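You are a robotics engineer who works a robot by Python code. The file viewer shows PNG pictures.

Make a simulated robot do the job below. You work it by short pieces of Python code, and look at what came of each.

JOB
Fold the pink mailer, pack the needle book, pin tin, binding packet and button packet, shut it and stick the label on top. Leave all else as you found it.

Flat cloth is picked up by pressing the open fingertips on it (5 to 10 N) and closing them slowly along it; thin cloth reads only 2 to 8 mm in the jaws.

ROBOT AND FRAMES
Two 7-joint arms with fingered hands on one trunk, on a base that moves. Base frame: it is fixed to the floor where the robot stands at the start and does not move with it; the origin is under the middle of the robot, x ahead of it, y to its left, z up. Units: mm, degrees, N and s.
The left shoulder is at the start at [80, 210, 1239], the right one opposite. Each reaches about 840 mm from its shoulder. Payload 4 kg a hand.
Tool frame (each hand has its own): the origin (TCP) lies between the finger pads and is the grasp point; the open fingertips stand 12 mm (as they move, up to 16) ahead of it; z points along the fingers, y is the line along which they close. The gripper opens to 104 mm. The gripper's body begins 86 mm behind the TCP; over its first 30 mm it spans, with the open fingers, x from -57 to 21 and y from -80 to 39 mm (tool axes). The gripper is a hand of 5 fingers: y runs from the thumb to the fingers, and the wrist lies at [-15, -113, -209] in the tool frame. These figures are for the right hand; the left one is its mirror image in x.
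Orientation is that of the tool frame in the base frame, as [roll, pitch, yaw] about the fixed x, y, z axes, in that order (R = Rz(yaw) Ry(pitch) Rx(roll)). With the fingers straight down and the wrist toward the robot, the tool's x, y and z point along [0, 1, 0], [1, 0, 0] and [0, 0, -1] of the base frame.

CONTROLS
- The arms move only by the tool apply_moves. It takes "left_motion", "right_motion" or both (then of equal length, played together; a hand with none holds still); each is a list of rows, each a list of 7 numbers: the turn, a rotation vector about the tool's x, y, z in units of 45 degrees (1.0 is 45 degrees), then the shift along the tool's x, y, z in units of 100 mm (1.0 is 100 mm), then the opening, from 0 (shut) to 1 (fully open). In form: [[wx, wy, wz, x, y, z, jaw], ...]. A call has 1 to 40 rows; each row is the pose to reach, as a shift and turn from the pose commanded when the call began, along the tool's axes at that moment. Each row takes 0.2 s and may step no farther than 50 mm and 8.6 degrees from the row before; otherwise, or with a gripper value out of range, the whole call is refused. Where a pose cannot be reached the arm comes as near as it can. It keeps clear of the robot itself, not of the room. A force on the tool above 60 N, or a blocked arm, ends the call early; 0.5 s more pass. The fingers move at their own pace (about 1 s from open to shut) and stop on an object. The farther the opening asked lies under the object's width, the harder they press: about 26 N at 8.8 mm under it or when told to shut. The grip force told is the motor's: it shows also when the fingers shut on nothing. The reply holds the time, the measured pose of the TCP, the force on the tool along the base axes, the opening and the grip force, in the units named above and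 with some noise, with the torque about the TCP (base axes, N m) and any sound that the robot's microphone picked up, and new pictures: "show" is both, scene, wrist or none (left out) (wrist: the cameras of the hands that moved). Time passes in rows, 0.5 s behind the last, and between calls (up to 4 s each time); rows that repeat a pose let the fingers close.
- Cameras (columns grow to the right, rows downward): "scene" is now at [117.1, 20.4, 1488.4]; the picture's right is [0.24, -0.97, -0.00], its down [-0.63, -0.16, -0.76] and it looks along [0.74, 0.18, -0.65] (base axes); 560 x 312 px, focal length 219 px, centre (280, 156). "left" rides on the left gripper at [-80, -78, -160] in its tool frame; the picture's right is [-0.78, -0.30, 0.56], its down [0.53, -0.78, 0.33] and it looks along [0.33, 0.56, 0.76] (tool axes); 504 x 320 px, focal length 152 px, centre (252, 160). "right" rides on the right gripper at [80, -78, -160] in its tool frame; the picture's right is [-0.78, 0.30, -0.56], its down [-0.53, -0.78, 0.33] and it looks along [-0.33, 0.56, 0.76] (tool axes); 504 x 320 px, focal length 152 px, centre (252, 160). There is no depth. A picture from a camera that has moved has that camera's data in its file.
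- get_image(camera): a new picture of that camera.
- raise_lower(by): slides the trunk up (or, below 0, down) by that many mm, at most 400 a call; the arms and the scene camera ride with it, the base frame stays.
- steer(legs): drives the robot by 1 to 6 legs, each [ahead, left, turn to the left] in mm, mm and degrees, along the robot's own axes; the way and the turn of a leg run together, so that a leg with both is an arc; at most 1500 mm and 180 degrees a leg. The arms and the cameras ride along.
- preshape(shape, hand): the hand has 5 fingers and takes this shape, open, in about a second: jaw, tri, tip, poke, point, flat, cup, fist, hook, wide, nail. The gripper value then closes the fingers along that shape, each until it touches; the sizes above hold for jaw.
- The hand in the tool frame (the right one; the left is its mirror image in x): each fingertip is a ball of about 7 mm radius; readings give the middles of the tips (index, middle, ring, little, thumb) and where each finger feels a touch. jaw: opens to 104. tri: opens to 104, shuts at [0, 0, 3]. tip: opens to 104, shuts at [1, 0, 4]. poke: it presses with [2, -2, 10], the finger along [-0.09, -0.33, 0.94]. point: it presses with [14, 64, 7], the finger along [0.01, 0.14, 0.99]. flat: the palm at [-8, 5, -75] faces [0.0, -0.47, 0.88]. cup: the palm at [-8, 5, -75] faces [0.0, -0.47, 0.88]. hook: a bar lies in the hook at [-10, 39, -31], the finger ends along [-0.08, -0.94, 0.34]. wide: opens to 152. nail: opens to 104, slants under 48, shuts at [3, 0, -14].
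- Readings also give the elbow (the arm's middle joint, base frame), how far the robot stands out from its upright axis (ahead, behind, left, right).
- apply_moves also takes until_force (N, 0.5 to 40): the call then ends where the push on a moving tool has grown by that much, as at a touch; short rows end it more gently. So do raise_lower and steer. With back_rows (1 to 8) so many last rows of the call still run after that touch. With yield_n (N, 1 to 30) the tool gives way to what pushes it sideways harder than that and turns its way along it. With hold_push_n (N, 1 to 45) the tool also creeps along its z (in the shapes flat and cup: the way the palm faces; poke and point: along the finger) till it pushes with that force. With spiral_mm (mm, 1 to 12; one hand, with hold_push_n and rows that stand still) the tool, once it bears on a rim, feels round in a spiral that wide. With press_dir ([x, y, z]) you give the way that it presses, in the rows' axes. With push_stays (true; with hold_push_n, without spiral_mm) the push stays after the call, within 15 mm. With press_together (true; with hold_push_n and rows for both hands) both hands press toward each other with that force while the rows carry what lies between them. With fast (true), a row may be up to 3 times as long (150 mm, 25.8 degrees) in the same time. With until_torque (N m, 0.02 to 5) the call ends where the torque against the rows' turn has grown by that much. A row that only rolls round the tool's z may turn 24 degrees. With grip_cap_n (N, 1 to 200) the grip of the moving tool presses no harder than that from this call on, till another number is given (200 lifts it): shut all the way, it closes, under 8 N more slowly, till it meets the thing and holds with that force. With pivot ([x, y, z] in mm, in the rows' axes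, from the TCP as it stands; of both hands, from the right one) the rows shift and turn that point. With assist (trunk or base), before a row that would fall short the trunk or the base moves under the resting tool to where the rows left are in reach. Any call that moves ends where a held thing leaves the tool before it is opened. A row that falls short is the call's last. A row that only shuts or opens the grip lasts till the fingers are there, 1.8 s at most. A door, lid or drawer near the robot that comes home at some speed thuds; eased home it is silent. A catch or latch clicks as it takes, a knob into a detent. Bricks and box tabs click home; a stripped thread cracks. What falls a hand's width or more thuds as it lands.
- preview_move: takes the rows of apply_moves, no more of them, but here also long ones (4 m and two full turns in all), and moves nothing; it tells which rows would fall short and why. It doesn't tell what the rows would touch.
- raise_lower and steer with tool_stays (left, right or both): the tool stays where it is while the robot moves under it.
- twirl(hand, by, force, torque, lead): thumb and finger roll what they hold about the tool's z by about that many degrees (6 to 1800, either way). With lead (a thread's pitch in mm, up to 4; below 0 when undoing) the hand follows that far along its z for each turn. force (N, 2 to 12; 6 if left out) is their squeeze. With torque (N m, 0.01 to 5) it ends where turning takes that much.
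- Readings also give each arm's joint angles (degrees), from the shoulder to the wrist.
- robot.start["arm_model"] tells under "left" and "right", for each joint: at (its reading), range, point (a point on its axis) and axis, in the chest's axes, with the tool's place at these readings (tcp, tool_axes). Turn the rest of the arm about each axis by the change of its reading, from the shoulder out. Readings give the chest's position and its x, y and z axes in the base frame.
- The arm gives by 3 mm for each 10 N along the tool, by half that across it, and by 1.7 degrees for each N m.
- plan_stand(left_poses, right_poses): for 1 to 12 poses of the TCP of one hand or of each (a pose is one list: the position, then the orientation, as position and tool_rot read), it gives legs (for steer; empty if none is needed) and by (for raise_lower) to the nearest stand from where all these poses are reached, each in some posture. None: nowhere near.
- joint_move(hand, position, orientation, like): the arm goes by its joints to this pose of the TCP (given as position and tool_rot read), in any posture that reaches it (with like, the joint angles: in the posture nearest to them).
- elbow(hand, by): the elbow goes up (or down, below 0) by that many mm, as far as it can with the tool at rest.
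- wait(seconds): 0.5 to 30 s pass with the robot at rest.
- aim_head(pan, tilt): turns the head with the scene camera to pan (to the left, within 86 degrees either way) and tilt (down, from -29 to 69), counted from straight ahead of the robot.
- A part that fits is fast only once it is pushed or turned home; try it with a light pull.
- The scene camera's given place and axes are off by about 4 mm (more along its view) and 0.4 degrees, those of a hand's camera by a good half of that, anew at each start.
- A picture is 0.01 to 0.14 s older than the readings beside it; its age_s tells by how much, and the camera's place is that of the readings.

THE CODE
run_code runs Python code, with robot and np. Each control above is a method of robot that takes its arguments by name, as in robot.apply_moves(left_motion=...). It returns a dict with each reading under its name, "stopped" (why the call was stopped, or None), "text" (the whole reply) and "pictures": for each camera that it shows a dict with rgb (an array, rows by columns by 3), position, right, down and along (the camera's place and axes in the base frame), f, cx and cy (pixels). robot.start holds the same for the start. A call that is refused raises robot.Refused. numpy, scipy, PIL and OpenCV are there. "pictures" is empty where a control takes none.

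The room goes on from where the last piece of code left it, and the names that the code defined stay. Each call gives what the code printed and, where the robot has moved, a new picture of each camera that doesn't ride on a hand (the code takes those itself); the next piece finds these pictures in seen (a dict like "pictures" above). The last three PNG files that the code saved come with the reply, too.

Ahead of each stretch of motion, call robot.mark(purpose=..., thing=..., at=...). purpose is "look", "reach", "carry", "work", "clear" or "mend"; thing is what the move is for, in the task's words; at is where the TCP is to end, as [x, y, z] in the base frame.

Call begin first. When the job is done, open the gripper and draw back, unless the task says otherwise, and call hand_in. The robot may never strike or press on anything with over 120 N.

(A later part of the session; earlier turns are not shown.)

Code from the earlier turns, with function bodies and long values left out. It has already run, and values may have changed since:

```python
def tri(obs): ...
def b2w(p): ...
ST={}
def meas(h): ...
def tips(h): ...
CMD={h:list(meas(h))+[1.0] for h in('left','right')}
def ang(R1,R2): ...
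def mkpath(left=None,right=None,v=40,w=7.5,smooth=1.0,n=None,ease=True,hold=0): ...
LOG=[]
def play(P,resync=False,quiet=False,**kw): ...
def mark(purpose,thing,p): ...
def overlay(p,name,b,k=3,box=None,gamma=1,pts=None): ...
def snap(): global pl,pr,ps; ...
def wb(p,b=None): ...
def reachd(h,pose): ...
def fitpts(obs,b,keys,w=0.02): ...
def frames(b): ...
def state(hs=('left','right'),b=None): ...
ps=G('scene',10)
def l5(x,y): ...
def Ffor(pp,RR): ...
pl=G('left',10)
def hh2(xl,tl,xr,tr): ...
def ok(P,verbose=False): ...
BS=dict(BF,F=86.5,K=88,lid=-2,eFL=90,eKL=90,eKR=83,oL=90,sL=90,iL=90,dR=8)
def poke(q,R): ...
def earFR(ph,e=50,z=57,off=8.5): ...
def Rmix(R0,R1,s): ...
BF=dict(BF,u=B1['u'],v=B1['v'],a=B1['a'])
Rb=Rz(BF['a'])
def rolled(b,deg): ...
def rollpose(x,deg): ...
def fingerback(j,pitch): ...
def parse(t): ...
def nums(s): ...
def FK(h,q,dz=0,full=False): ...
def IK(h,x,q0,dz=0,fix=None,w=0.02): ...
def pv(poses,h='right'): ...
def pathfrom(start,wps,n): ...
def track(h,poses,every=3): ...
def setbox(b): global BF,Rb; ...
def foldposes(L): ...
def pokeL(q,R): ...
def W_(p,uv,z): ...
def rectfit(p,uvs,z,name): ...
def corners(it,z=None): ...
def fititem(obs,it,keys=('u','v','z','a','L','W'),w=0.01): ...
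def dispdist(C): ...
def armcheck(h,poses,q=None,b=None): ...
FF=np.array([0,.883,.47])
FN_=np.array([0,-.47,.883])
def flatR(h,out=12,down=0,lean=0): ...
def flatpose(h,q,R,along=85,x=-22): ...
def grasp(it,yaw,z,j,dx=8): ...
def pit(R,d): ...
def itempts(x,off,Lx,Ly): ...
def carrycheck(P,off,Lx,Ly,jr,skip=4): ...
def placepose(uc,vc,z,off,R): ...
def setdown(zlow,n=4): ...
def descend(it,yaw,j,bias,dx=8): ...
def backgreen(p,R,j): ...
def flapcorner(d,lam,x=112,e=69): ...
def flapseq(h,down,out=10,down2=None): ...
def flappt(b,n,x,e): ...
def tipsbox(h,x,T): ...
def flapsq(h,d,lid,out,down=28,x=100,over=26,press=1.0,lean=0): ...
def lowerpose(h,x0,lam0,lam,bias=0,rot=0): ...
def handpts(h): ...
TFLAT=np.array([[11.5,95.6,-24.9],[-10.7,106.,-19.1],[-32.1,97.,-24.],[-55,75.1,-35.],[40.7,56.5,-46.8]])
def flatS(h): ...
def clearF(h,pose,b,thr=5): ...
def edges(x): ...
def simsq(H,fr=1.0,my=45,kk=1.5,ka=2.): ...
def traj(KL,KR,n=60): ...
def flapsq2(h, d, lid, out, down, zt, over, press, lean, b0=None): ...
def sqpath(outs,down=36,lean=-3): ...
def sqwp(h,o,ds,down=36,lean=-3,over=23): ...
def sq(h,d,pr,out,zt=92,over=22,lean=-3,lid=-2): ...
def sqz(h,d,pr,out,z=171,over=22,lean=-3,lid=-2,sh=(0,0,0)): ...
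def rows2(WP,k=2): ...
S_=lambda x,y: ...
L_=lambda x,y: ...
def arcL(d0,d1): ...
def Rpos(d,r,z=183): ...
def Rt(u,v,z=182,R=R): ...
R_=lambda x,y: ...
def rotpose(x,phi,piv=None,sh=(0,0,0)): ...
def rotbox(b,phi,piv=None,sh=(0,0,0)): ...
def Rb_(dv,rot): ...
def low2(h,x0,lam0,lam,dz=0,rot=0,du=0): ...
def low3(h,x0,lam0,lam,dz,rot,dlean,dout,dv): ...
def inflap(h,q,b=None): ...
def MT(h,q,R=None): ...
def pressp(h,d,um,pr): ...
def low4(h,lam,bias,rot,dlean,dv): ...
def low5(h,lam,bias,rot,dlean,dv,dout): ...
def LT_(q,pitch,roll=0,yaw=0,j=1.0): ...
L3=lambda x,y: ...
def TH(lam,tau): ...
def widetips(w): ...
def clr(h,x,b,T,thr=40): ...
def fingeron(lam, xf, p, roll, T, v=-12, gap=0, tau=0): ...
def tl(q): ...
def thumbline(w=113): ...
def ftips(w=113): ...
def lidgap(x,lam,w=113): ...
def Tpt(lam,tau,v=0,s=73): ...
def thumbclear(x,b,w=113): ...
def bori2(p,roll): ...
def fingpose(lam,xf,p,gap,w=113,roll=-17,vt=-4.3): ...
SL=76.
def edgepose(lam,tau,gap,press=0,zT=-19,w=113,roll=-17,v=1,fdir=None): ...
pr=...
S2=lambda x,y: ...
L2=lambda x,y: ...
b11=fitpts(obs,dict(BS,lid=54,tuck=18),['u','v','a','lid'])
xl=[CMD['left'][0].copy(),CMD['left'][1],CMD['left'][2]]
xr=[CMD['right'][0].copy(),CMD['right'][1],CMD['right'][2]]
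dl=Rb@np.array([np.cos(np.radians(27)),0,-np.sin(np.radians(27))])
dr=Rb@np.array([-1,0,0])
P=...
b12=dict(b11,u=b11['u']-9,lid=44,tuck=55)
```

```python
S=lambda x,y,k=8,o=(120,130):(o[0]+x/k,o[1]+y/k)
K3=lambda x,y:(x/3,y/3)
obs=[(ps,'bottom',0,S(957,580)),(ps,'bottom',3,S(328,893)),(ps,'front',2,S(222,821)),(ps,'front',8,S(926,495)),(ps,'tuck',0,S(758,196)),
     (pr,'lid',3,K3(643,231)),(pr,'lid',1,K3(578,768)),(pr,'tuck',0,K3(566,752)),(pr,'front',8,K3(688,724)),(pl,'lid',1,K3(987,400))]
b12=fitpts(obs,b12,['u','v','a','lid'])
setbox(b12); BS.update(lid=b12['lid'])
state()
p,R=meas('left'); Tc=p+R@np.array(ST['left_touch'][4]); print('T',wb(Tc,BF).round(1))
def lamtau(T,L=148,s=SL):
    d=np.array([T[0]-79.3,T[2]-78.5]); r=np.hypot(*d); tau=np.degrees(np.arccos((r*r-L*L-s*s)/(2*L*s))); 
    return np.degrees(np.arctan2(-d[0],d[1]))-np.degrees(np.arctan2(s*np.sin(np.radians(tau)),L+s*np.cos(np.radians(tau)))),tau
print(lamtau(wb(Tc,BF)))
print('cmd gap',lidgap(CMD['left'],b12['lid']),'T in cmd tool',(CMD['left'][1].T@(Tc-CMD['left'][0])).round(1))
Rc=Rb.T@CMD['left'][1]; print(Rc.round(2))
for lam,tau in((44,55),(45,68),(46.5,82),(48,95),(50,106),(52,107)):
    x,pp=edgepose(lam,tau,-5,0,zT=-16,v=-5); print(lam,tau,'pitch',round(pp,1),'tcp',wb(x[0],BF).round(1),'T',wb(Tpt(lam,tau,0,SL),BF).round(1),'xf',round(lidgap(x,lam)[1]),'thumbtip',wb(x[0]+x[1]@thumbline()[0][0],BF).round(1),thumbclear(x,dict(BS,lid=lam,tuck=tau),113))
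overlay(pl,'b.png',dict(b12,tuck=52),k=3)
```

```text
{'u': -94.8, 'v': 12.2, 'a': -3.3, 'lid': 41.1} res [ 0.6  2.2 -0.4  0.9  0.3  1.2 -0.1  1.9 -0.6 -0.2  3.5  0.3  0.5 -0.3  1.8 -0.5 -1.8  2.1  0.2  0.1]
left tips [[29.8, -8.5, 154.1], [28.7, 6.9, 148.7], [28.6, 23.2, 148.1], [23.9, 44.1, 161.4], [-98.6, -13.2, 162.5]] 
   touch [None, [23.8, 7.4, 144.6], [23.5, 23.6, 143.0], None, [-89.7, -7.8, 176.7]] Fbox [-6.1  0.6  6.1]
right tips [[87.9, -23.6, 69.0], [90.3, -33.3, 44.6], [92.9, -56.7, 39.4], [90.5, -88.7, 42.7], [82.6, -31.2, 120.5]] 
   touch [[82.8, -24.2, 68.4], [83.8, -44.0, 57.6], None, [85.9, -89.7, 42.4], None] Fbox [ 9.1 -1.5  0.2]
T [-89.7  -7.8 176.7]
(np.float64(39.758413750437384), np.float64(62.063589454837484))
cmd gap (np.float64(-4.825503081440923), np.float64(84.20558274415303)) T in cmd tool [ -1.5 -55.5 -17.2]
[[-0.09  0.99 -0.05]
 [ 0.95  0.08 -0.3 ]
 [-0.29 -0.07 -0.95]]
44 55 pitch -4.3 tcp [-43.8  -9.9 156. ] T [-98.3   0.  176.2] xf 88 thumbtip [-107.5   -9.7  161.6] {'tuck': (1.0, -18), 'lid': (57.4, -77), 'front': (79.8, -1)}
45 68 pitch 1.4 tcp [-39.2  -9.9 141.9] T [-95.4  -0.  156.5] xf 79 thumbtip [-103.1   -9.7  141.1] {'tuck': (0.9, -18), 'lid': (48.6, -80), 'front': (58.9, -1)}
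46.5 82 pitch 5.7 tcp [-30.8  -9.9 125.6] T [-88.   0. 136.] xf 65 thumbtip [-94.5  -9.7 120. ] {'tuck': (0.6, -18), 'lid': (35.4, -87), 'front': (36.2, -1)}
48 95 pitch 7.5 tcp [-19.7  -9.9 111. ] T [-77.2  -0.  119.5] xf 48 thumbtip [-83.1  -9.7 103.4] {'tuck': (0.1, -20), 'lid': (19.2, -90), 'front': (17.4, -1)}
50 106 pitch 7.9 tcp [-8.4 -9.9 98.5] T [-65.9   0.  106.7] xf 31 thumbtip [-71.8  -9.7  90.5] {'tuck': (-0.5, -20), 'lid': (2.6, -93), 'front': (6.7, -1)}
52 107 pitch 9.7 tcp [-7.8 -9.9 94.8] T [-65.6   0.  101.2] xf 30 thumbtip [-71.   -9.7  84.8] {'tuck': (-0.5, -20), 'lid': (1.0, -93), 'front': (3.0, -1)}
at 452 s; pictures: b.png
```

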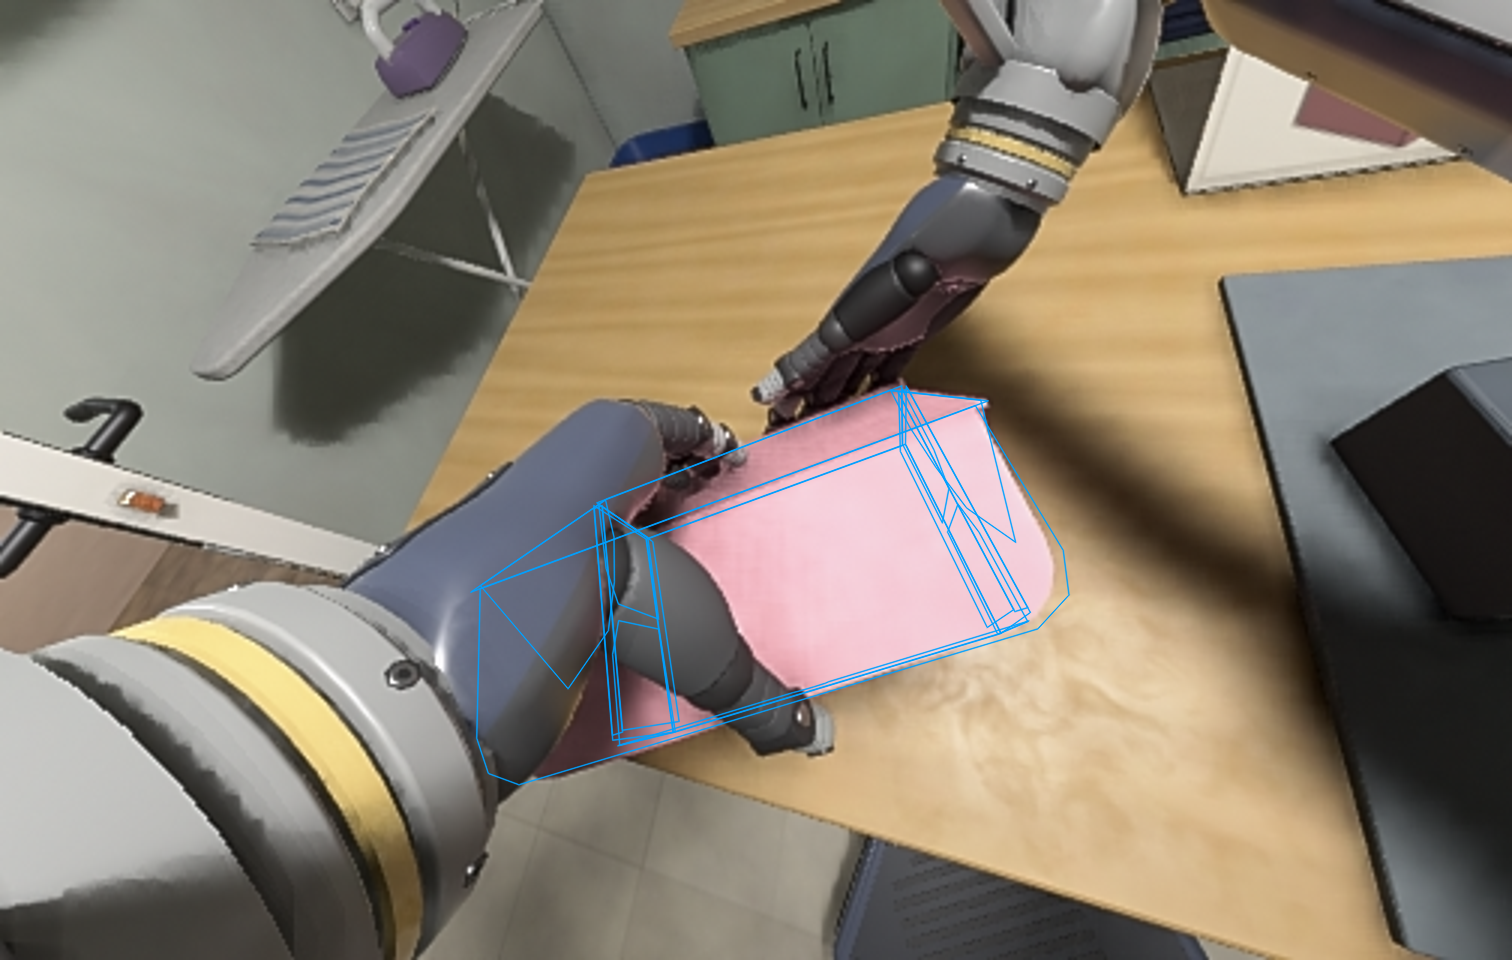

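```python
b12['u']=-93.0; setbox(b12); BS.update(lid=41,tuck=60)
def palmgap(x,lam,xs=(-12,45),L=150):
    o,ea,ee,nn=frames(dict(BS,lid=lam))['lid']; H=x[1].T@(o+L*ee-x[0]); d=x[1].T@ea
    out=[]
    for xx in xs:
        q=H+d*(xx-H[0])/d[0]; out.append((round(float((q-[0,5,-75])@[0,-.47,.88]),1),round(float(q[1]))))
    return out
seq=[(42,62,-17,-5),(43.5,72,-14,-5.5),(45.5,84,-11,-6),(48,96,-8,-7),(50,103,-8,-8),(51,106,-8,-8)]
X=[]
for lam,tau,roll,g in seq:
    x,pp=edgepose(lam,tau,g,0,zT=-17,v=-6,roll=roll); X.append(x)
    print(lam,tau,'pitch',round(pp,1),'tcp',wb(x[0],BF).round(1),'xf',round(lidgap(x,lam)[1]),'tip',wb(x[0]+x[1]@thumbline()[0][0],BF).round(1),thumbclear(x,dict(BS,lid=lam,tuck=tau),113),palmgap(x,lam))
print('cmd',wb(CMD['left'][0],BF).round(1),palmgap(CMD['left'],41))
```

```text
42 62 pitch -3.6 tcp [-38.5 -10.9 153.6] xf 84 tip [-102.2  -10.7  158.4] {'tuck': (0.9, -18), 'lid': (52.9, -80), 'front': (75.2, -1)} [(28.3, 16), (12.9, 16)]
43.5 72 pitch 0.4 tcp [-35.3 -10.  140.3] xf 76 tip [-99.2  -9.9 140.6] {'tuck': (0.8, -18), 'lid': (44.9, -83), 'front': (57.3, -1)} [(21.1, 12), (8.6, 12)]
45.5 84 pitch 4.0 tcp [-28.5  -9.2 124.3] xf 63 tip [-92.3  -9.  120.6] {'tuck': (0.5, -20), 'lid': (32.6, -87), 'front': (36.1, -1)} [(13.2, 5), (3.4, 5)]
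48 96 pitch 5.7 tcp [-18.9  -8.3 107.8] xf 46 tip [-82.5  -8.2 102.2] {'tuck': (-0.0, -20), 'lid': (16.2, -90), 'front': (16.2, -1)} [(6.8, -6), (-0.2, -6)]
50 103 pitch 6.2 tcp [-12.2  -8.3  98.1] xf 35 tip [-75.8  -8.2  91.9] {'tuck': (-0.4, -20), 'lid': (5.0, -90), 'front': (6.4, -1)} [(4.8, -15), (-2.3, -15)]
51 106 pitch 6.6 tcp [-9.  -8.3 94.2] xf 31 tip [-72.6  -8.2  87.6] {'tuck': (-0.6, -20), 'lid': (0.2, -90), 'front': (4.0, -1)} [(4.4, -19), (-2.6, -19)]
cmd [-37.4  -7.4 155.7] [(28.2, 16), (10.4, 21)]
at 452 s; pictures: none, as the robot has not moved
```

```python
X=[edgepose(lam,tau,g,0,zT=-17,v=-3.5,roll=roll)[0] for lam,tau,roll,g in seq[1:4]]
P=mkpath(left=X,v=8,w=3,smooth=.7); print(len(P['left']))
tr=np.array(ST['right_fingertips']); tl=np.array(ST['left_fingertips'])*[-1,1,1]
print([hh2(x,tl,meas('right'),tr) for x in P['left'][::3]+P['left'][-1:]])
mark('work','fold the tuck flap of the mailer lid',X[-1][0])
if ok(P):
    r=play(P,until_force=14); state()
    snap(); b13=dict(b12,lid=48,tuck=96); overlay(ps,'a.png',b13,k=8,box=(120,130,250,250)); overlay(pl,'b.png',b13,k=3); overlay(pr,'c.png',b13,k=3)
```

```text
9
[(47, 'indextip', 'thumbtip'), (38, 'indextip', 'thumbtip'), (30, 'indextip', 'thumbtip'), (26, 'indextip', 'thumbtip')]
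t 454.9 stopped: None
  left p [-109.5    7.8  111.9] err [2.7 0.3 2.6] aerr 1.3 F [-0.4  0.1  5.5] T [ 0.01 -0.35 -0.05] w 112.7 g 3.1 q [ 32.  62. -91. 112.  23. -80.  77.] elb [-294.  351.  245.]
  right p [-88.2 -67.7 103.3] err [ 0.1 -1.1 -2. ] aerr 0.5 F [ 2.6 -0.8  1.6] T [ 0.   -0.08 -0.15] w 95.9 g 0.2 q [  11.   55.  -30.   49.   68. -105.   12.] elb [-278. -281.  201.]
  > left_touch: [[-6.0, 56.8, 4.0], [10.6, 58.8, 4.5], [27.1, 58.4, 2.0], -, [0.3, -52.9, -15.8]]
  > right_touch: [[12.6, 92.4, -20.4], -, -, -, -]
  > left joints allow a turn about the tool's z of: [50.0, -100.0]
left tips [[44.6, -12.2, 117.8], [46.5, 5.6, 115.8], [47.0, 22.2, 114.7], [37.5, 40.1, 130.1], [-75.3, -5.4, 102.6]] 
   touch [[40.6, -11.5, 114.2], [42.8, 4.8, 111.6], [42.3, 21.5, 111.7], None, [-70.6, -3.2, 119.5]] Fbox [-0.4  0.1  5.5]
right tips [[82.3, -22.8, 65.3], [85.8, -32.6, 41.4], [88.6, -55.9, 35.0], [89.3, -88.3, 38.8], [75.9, -31.0, 117.9]] 
   touch [[77.4, -22.9, 65.9], None, None, None, None] Fbox [ 2.6 -0.6  1.6]
at 455 s; pictures: scene, a.png, b.png, c.png
```

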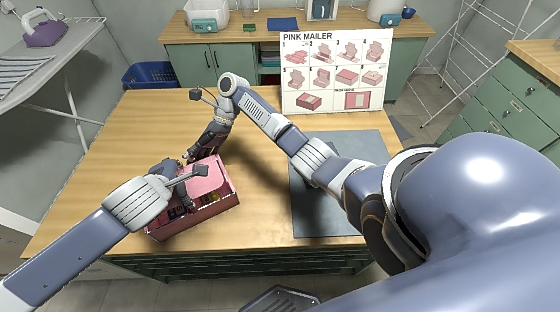

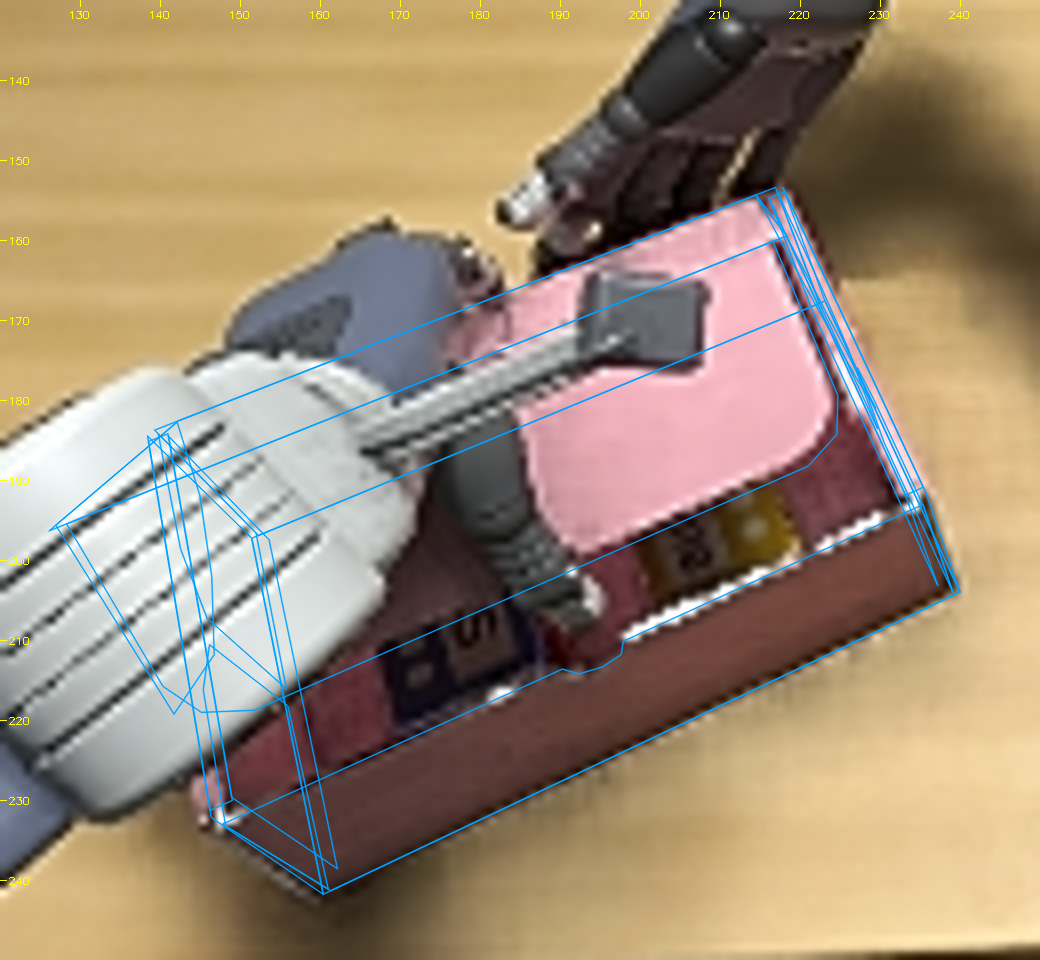

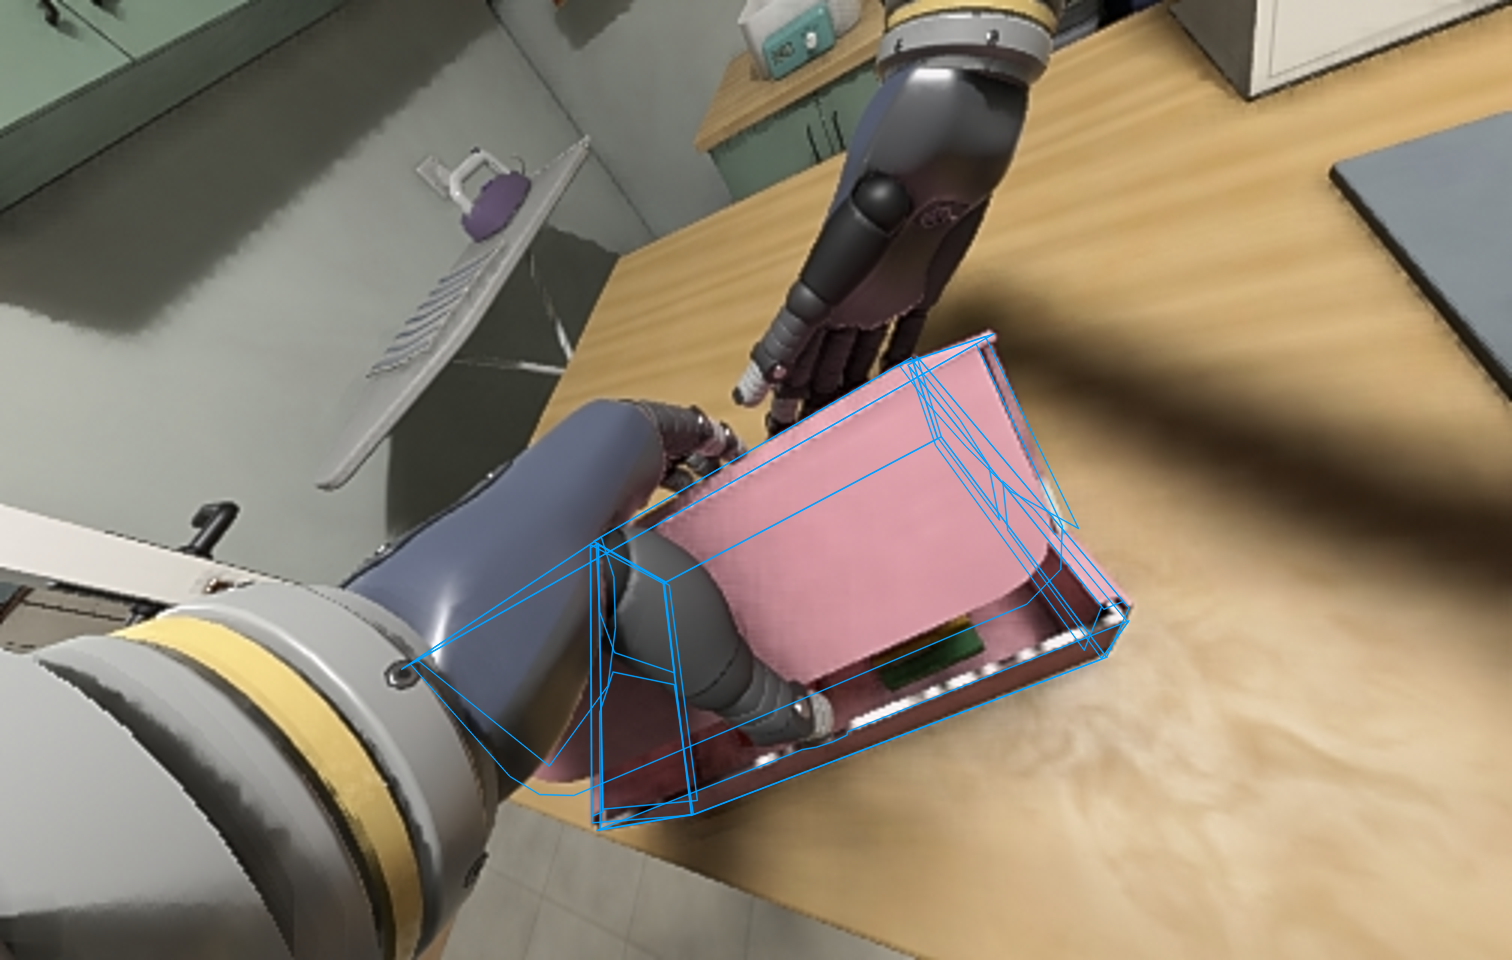

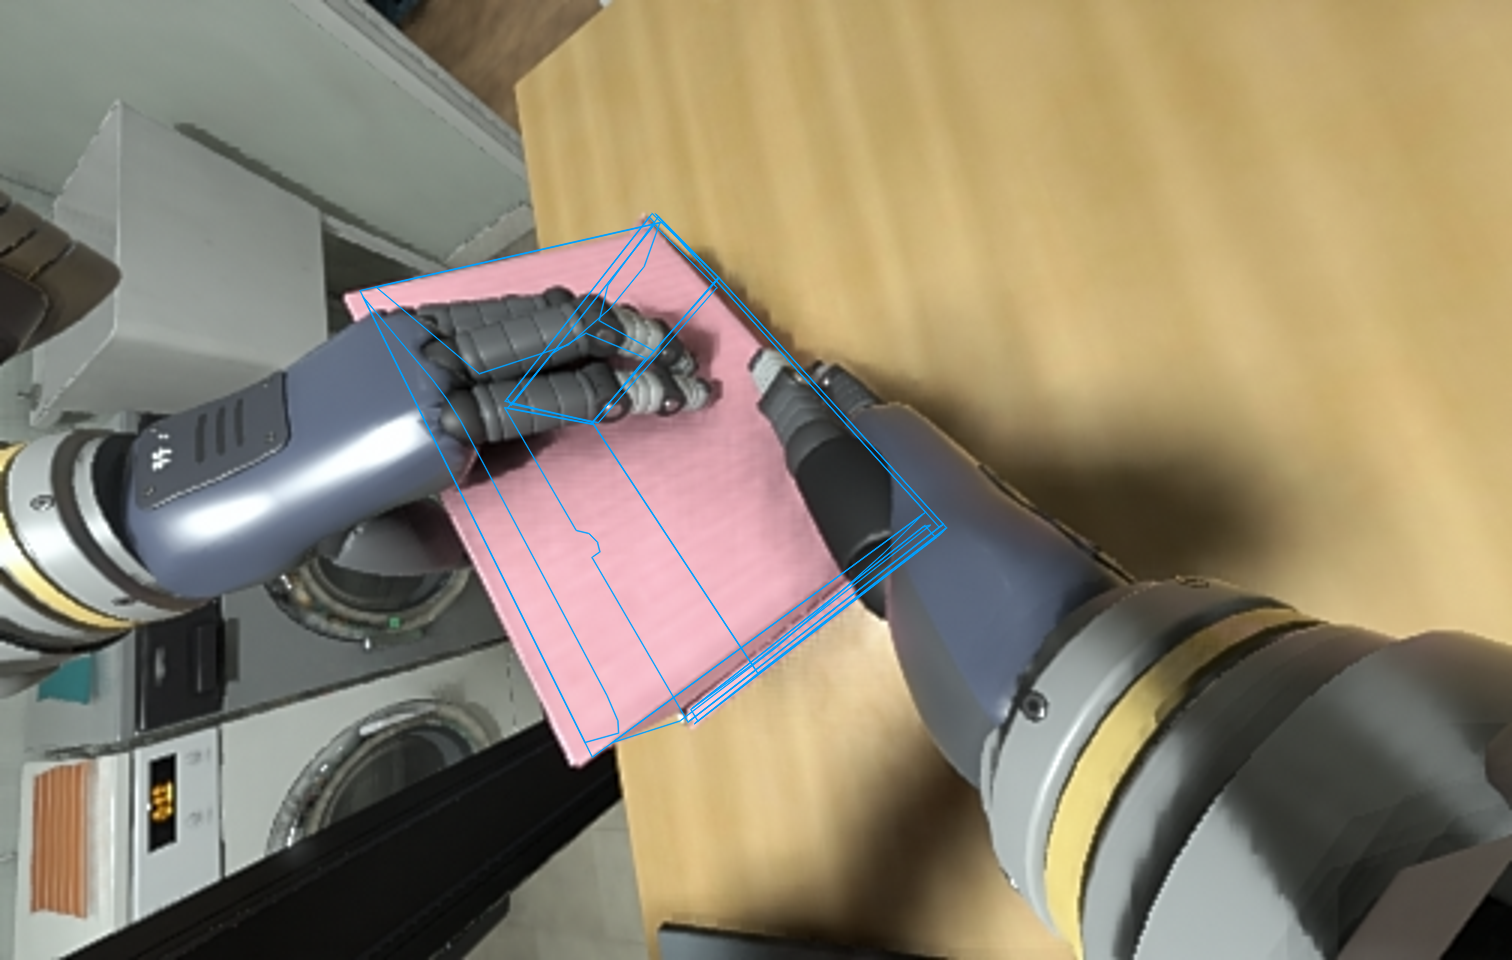

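```python
obs=[(ps,'bottom',0,S(957,586)),(ps,'bottom',3,S(326,895)),(ps,'front',2,S(222,821)),(ps,'front',8,S(926,502)),
     (pr,'lid',3,K3(649,220)),(pr,'front',8,K3(684,719)),(pl,'front',8,K3(1122,615)),(pl,'bottom',0,K3(1107,655))]
b13=fitpts(obs,b13,['u','v','a']); setbox(b13)
X_,res=tri([(pr,*K3(578,768)),(pl,*K3(996,336))]); print('lid top right',wb(b2w(X_),BF).round(1),res)
def ray(p,uv):
    d=np.array(p['along'])+np.array(p['right'])*(uv[0]-p['cx'])/p['f']+np.array(p['down'])*(uv[1]-p['cy'])/p['f']
    o=wb(b2w(p['position']),BF); e=wb(b2w(np.array(p['position'])+d),BF)-o; return o,e
def atv(p,uv,v):
    o,e=ray(p,uv); return o+e*(v-o[1])/e[1]
print('lid tl',atv(pr,K3(345,296),106.5).round(1),'tr',atv(pr,K3(578,768),-106.5).round(1))
def line2(p,uv):
    o,e=ray(p,uv); return o[[0,2]],e[[0,2]]/np.linalg.norm(e[[0,2]])
def inter(a,b):
    t=np.linalg.solve(np.c_[a[1],-b[1]],b[0]-a[0]); return a[0]+t[0]*a[1]
def atz2(l,z): return l[0]+l[1]*(z-l[0][1])/l[1][1]
for nm,p,uv in(('pl',pl,K3(880,655)),('pl',pl,K3(1000,598)),('ps',ps,S(640,537)),('ps',ps,S(780,470))):
    l=line2(p,uv); print(nm,atz2(l,120).round(1),l[1].round(2))
print('front top')
for nm,p,uv in(('pl',pl,K3(880,713)),('pl',pl,K3(1050,647)),('ps',ps,S(660,622)),('ps',ps,S(860,525))):
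    l=line2(p,uv); print(nm,atz2(l,80).round(1),l[1].round(2))
state()
overlay(pl,'b.png',None,k=8,box=(220,100,390,280))
```

```text
{'u': -93.2, 'v': 13.8, 'a': -2.4} res [-0.   0.3 -0.4  0.6 -0.   1.1 -0.8 -0.1  2.9  0.5  1.7  0.1  0.5  0.5 -1.4 -0.4]
lid top right [ -35.1 -107.1  181.8] [array([-0.1, -0.9]), array([ 1. , -0.5])]
lid tl [-34.  106.5 182.2] tr [ -50.2 -106.5  169.7]
pl [-71.6 120. ] [ 0.28 -0.96]
pl [-70.7 120. ] [ 0.28 -0.96]
ps [-72.9 120. ] [ 0.54 -0.84]
ps [-71.8 120. ] [ 0.54 -0.84]
front top
pl [-78.8  80. ] [ 0.19 -0.98]
pl [-80.2  80. ] [ 0.18 -0.98]
ps [-80.5  80. ] [ 0.5  -0.86]
ps [-79.6  80. ] [ 0.5  -0.86]
left tips [[44.7, -14.5, 117.8], [46.9, 3.2, 115.8], [47.6, 19.8, 114.7], [38.4, 37.9, 130.1], [-75.1, -5.8, 102.6]] 
   touch [[40.7, -13.8, 114.2], [43.2, 2.5, 111.6], [42.9, 19.2, 111.7], None, [-70.4, -3.7, 119.5]] Fbox [-0.4  0.1  5.5]
right tips [[82.1, -25.7, 65.3], [85.6, -35.5, 41.4], [87.9, -58.9, 35.0], [88.2, -91.3, 38.8], [75.6, -33.8, 117.9]] 
   touch [[77.2, -25.8, 65.9], None, None, None, None] Fbox [ 2.6 -0.6  1.6]
at 455 s; pictures: b.png
```

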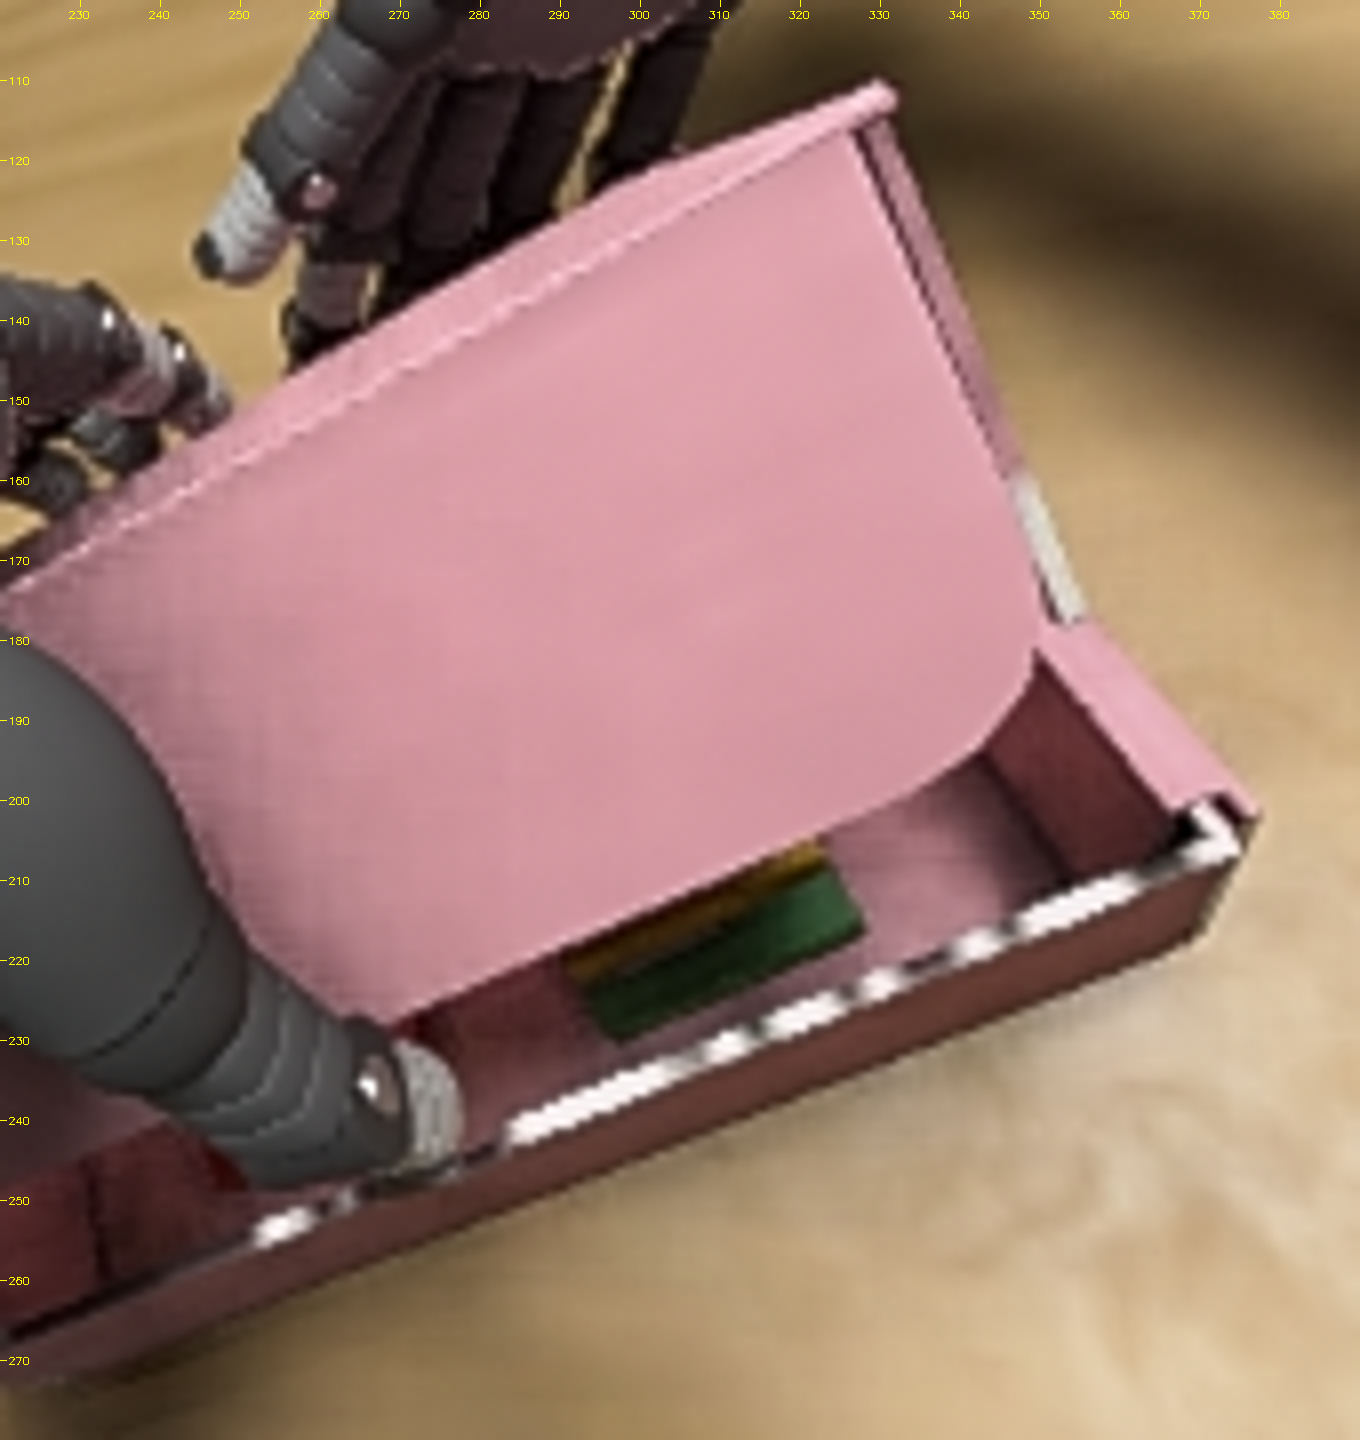

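```python
print(FF,FN_,TFLAT)
BS.update(lid=47.3,tuck=102)
OO=np.array([77.8,0,78.5])
def lidax(lam):
    l=np.radians(lam); return np.array([-np.sin(l),0,np.cos(l)]),np.array([np.cos(l),0,np.sin(l)])
def lidR(lam,d=35,psi=-10):
    e,m=lidax(lam); d,psi=np.radians([d,psi]); g=np.cos(psi)*np.array([0,1,0])+np.sin(psi)*e
    f=np.cos(d)*g-np.sin(d)*m; n=-np.cos(d)*m-np.sin(d)*g
    return Rb@np.c_[np.cross(f,n),f,n]@np.c_[[1,0,0],FF,FN_].T
def lidpose(lam,x,v,gap,R):
    e,m=lidax(lam); pose=MT('right',OO+x*e+[0,v,0],R)
    Q=np.array([wb(q,BF) for q in pose[0]+np.array(TFLAT)@R.T]); g=(Q-OO)@m-8.5
    pose[0]=pose[0]+Rb@m*(gap-g.min()); return pose,(g-g.min()).round(1),((Q-OO)@e).round()
print('now',reachd('right',CMD['right']) if True else 0)
tl=np.array(ST['left_fingertips'])*[-1,1,1]
for d,psi,le in((35,-10,62),(35,-25,62),(45,-15,62),(40,-25,66),(30,-30,66)):
    R=lidR(le,d,psi); x,g,xs=lidpose(47.3,100,-48,0,R)
    print(d,psi,le,'turn',round(ang(R,CMD['right'][1])),'reach',reachd('right',x),g,xs,hh2(meas('left'),tl,x,np.array(TFLAT)),'wrist',wb(x[0]+R@[-15,-113,-209],BF).round())
```

```text
[0.    0.883 0.47 ] [ 0.    -0.47   0.883] [[ 11.5  95.6 -24.9]
 [-10.7 106.  -19.1]
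 [-32.1  97.  -24. ]
 [-55.   75.1 -35. ]
 [ 40.7  56.5 -46.8]]
now 533.9383421098739
35 -10 62 turn 60 reach 489.24932083097167 [ 0.8  0.  10.7 28.7 17.6] [125. 100.  83.  68. 165.] (29, 'index', 'middletip') wrist [  85. -240.  356.]
35 -25 62 turn 48 reach 446.2566615821831 [ 0.7  0.   9.8 26.  15.7] [125. 100.  86.  78. 172.] (29, 'index', 'middletip') wrist [  42. -226.  379.]
45 -15 62 turn 57 reach 500.56566329134154 [ 2.3  0.  11.9 32.7 24.4] [125. 100.  84.  71. 168.] (29, 'index', 'middletip') wrist [  94. -198.  386.]
40 -25 66 turn 51 reach 446.276965382546 [ 0.   0.2 11.7 30.3 14.9] [125. 100.  87.  80. 173.] (29, 'index', 'middletip') wrist [  40. -208.  392.]
30 -30 66 turn 48 reach 401.97088261415706 [ 0.   2.  11.4 25.5  7.8] [125. 100.  88.  83. 175.] (28, 'index', 'middletip') wrist [  -2. -234.  376.]
at 455 s; pictures: none, as the robot has not moved
```

```python
R0=CMD['right'][1]; R1=lidR(61,35,-22)
q0=wb(CMD['right'][0]+R0@np.array(TFLAT)[1],BF); print(q0.round(1))
wp=[MT('right',q0+[11,-8,28],R0),MT('right',[92,-56,118],Rmix(R0,R1,.35)),MT('right',[62,-55,160],Rmix(R0,R1,.75)),lidpose(47.3,100,-47,17,R1)[0],lidpose(47.3,100,-46,4,R1)[0]]
P=mkpath(right=wp,v=25,w=6,smooth=.8); print(len(P['right']))
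bb=dict(BS)
for x in P['right']: print(wb(x[0]+x[1]@np.array(TFLAT)[1],BF).round(),clearF('right',x,bb,8),hh2(meas('left'),tl,x,np.array(TFLAT)))
track('right',P['right']); q=armcheck('right',P['right'])
A=[lidpose(l,100,-46,0,lidR(l+13.7,35,-22))[0] for l in np.arange(50,72,3)]+[lidpose(l,108,-40,0,lidR(l+11,35,-22))[0] for l in np.arange(73,92,3)]
track('right',P['right']+A,4); armcheck('right',A,q); ok(P,True)
```

```text
[ 85.4 -33.5  44. ]
12
[ 89. -36.  54.] {'index>back': 5.0, 'indextip>back': 0.1, 'middle>back': 5.8, 'middletip>back': 3.7, 'ring>back': 6.5, 'ringtip>back': 4.6, 'little>back': 5.2, 'littletip>back': 3.0, 'index>lid': 5.0, 'indextip>lid': 0.3, 'little>lid': 7.6} (25, 'indextip', 'thumbtip')
[ 95. -42.  72.] {} (38, 'index', 'thumbtip')
[ 96. -46.  87.] {} (38, 'indextip', 'indextip')
[ 94. -51. 102.] {} (38, 'indextip', 'indextip')
[ 92. -55. 117.] {} (41, 'indextip', 'indextip')
[ 85. -55. 129.] {} (39, 'index', 'indextip')
[ 77. -55. 141.] {} (37, 'index', 'indextip')
[ 68. -55. 153.] {} (36, 'index', 'indextip')
[ 55. -53. 161.] {} (33, 'index', 'indextip')
[ 37. -50. 163.] {} (27, 'index', 'middletip')
[ 20. -47. 162.] {} (24, 'index', 'middletip')
[ 13. -46. 156.] {'indextip>lid': 3.3, 'middletip>lid': 2.7} (26, 'index', 'middletip')
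   0 [  11.   57.  -30.   47.   68. -106.   11.] 0.0 elb [-271. -282.  209.]
   3 [  12.   62.  -31.   47.   69. -111.    2.] 0.0 elb [-256. -292.  233.]
   6 [  14.   64.  -32.   53.   70. -115.   -9.] 0.0 elb [-254. -302.  241.]
   9 [  20.   64.  -40.   65.   76. -115.  -17.] 0.0 elb [-264. -327.  240.]
   11 [  22.   60.  -41.   72.   76. -115.  -18.] 0.0 elb [-276. -333.  225.]
right forearm to disp 72 table 154 box 112; q6 -115..-106 q end [  22.   60.  -41.   72.   76. -115.  -18.]
   0 [  11.   57.  -30.   47.   68. -106.   11.] 0.0 elb [-271. -282.  209.]
   4 [  13.   64.  -31.   48.   69. -112.   -2.] 0.0 elb [-254. -296.  239.]
   8 [  18.   65.  -38.   60.   75. -115.  -15.] 0.0 elb [-258. -321.  246.]
   12 [  23.   58.  -42.   77.   74. -114.  -18.] 0.0 elb [-286. -337.  214.]
   16 [  29.   49.  -46.   93.   66. -108.  -20.] 0.0 elb [-324. -346.  180.]
   20 [  34.   41.  -50.  104.   58. -104.  -22.] 0.0 elb [-360. -345.  152.]
   24 [ 43.  28. -58. 113.  44. -95. -32.] 0.0 elb [-421. -330.  118.]
   26 [ 49.  20. -63. 116.  35. -90. -40.] 0.0 elb [-460. -308.  101.]
right forearm to disp 38 table 48 box 136; q6 -114..-90 q end [ 49.  20. -63. 116.  35. -90. -40.]
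every row is in reach
at 455 s; pictures: scene
```

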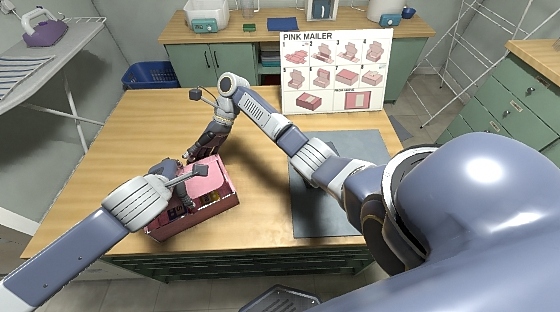

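```python
mark('reach','lid of the pink mailer',P['right'][-1][0])
r=play(P); state()
snap(); b13.update(lid=47.3,tuck=102); overlay(pl,'b.png',b13,k=3); overlay(pr,'c.png',b13,k=3)
e,m=lidax(47.3); print('right tip gaps',[(round(float((wb(t,BF)-OO)@m-8.5),1),round(float((wb(t,BF)-OO)@e))) for t in tips('right')])
print('left tip gaps',[(round(float((wb(t,BF)-OO)@m-8.5),1),round(float((wb(t,BF)-OO)@e))) for t in tips('left')[:4]])
```

```text
t 457.9 stopped: None
  left p [-110.3    7.8  111.3] err [1.9 0.3 2. ] aerr 1.1 F [ 0.1 -0.9  2.7] T [ 0.02 -0.22 -0.02] w 112.8 g 3.2 q [ 32.  63. -92. 112.  24. -80.  78.] elb [-293.  350.  250.]
  right p [-132.8 -126.7  174.6] err [ 0.3 -0.3 -1.4] aerr 0.2 F [-0.3  1.8  0.5] T [-0.03  0.03 -0.02] w 0.0 g 0.1 q [  30.   68.  -60.   74.   92. -104.  -16.] elb [-277. -379.  267.]
  > left_touch: [[-5.4, 57.8, 5.1], [11.8, 59.9, 5.9], [27.8, 58.7, 2.1], -, [0.0, -54.3, -17.9]]
  > right joints allow a turn about the tool's z of: [160.0, -50.0]
left tips [[45.1, -13.7, 117.4], [47.0, 3.7, 114.5], [46.9, 19.9, 115.3], [37.6, 38.1, 129.2], [-76.9, -5.9, 102.4]] 
   touch [[41.1, -13.2, 112.2], [43.6, 3.7, 109.3], [42.4, 20.1, 110.6], None, [-72.8, -3.8, 121.1]] Fbox [ 0.1 -0.9  2.7]
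right tips [[-5.2, -47.0, 171.5], [13.5, -46.9, 153.4], [32.5, -62.0, 151.3], [51.4, -87.7, 158.1], [-27.1, -69.6, 214.8]] 
   touch [None, None, None, None, None] Fbox [-0.4  1.7  0.5]
right tip gaps [(3.5, 124), (3.0, 98), (14.3, 83), (32.1, 73), (20.5, 170)]
left tip gaps [(-2.1, 50), (-2.9, 47), (-2.4, 48), (1.5, 64)]
at 458 s; pictures: scene, b.png, c.png
```

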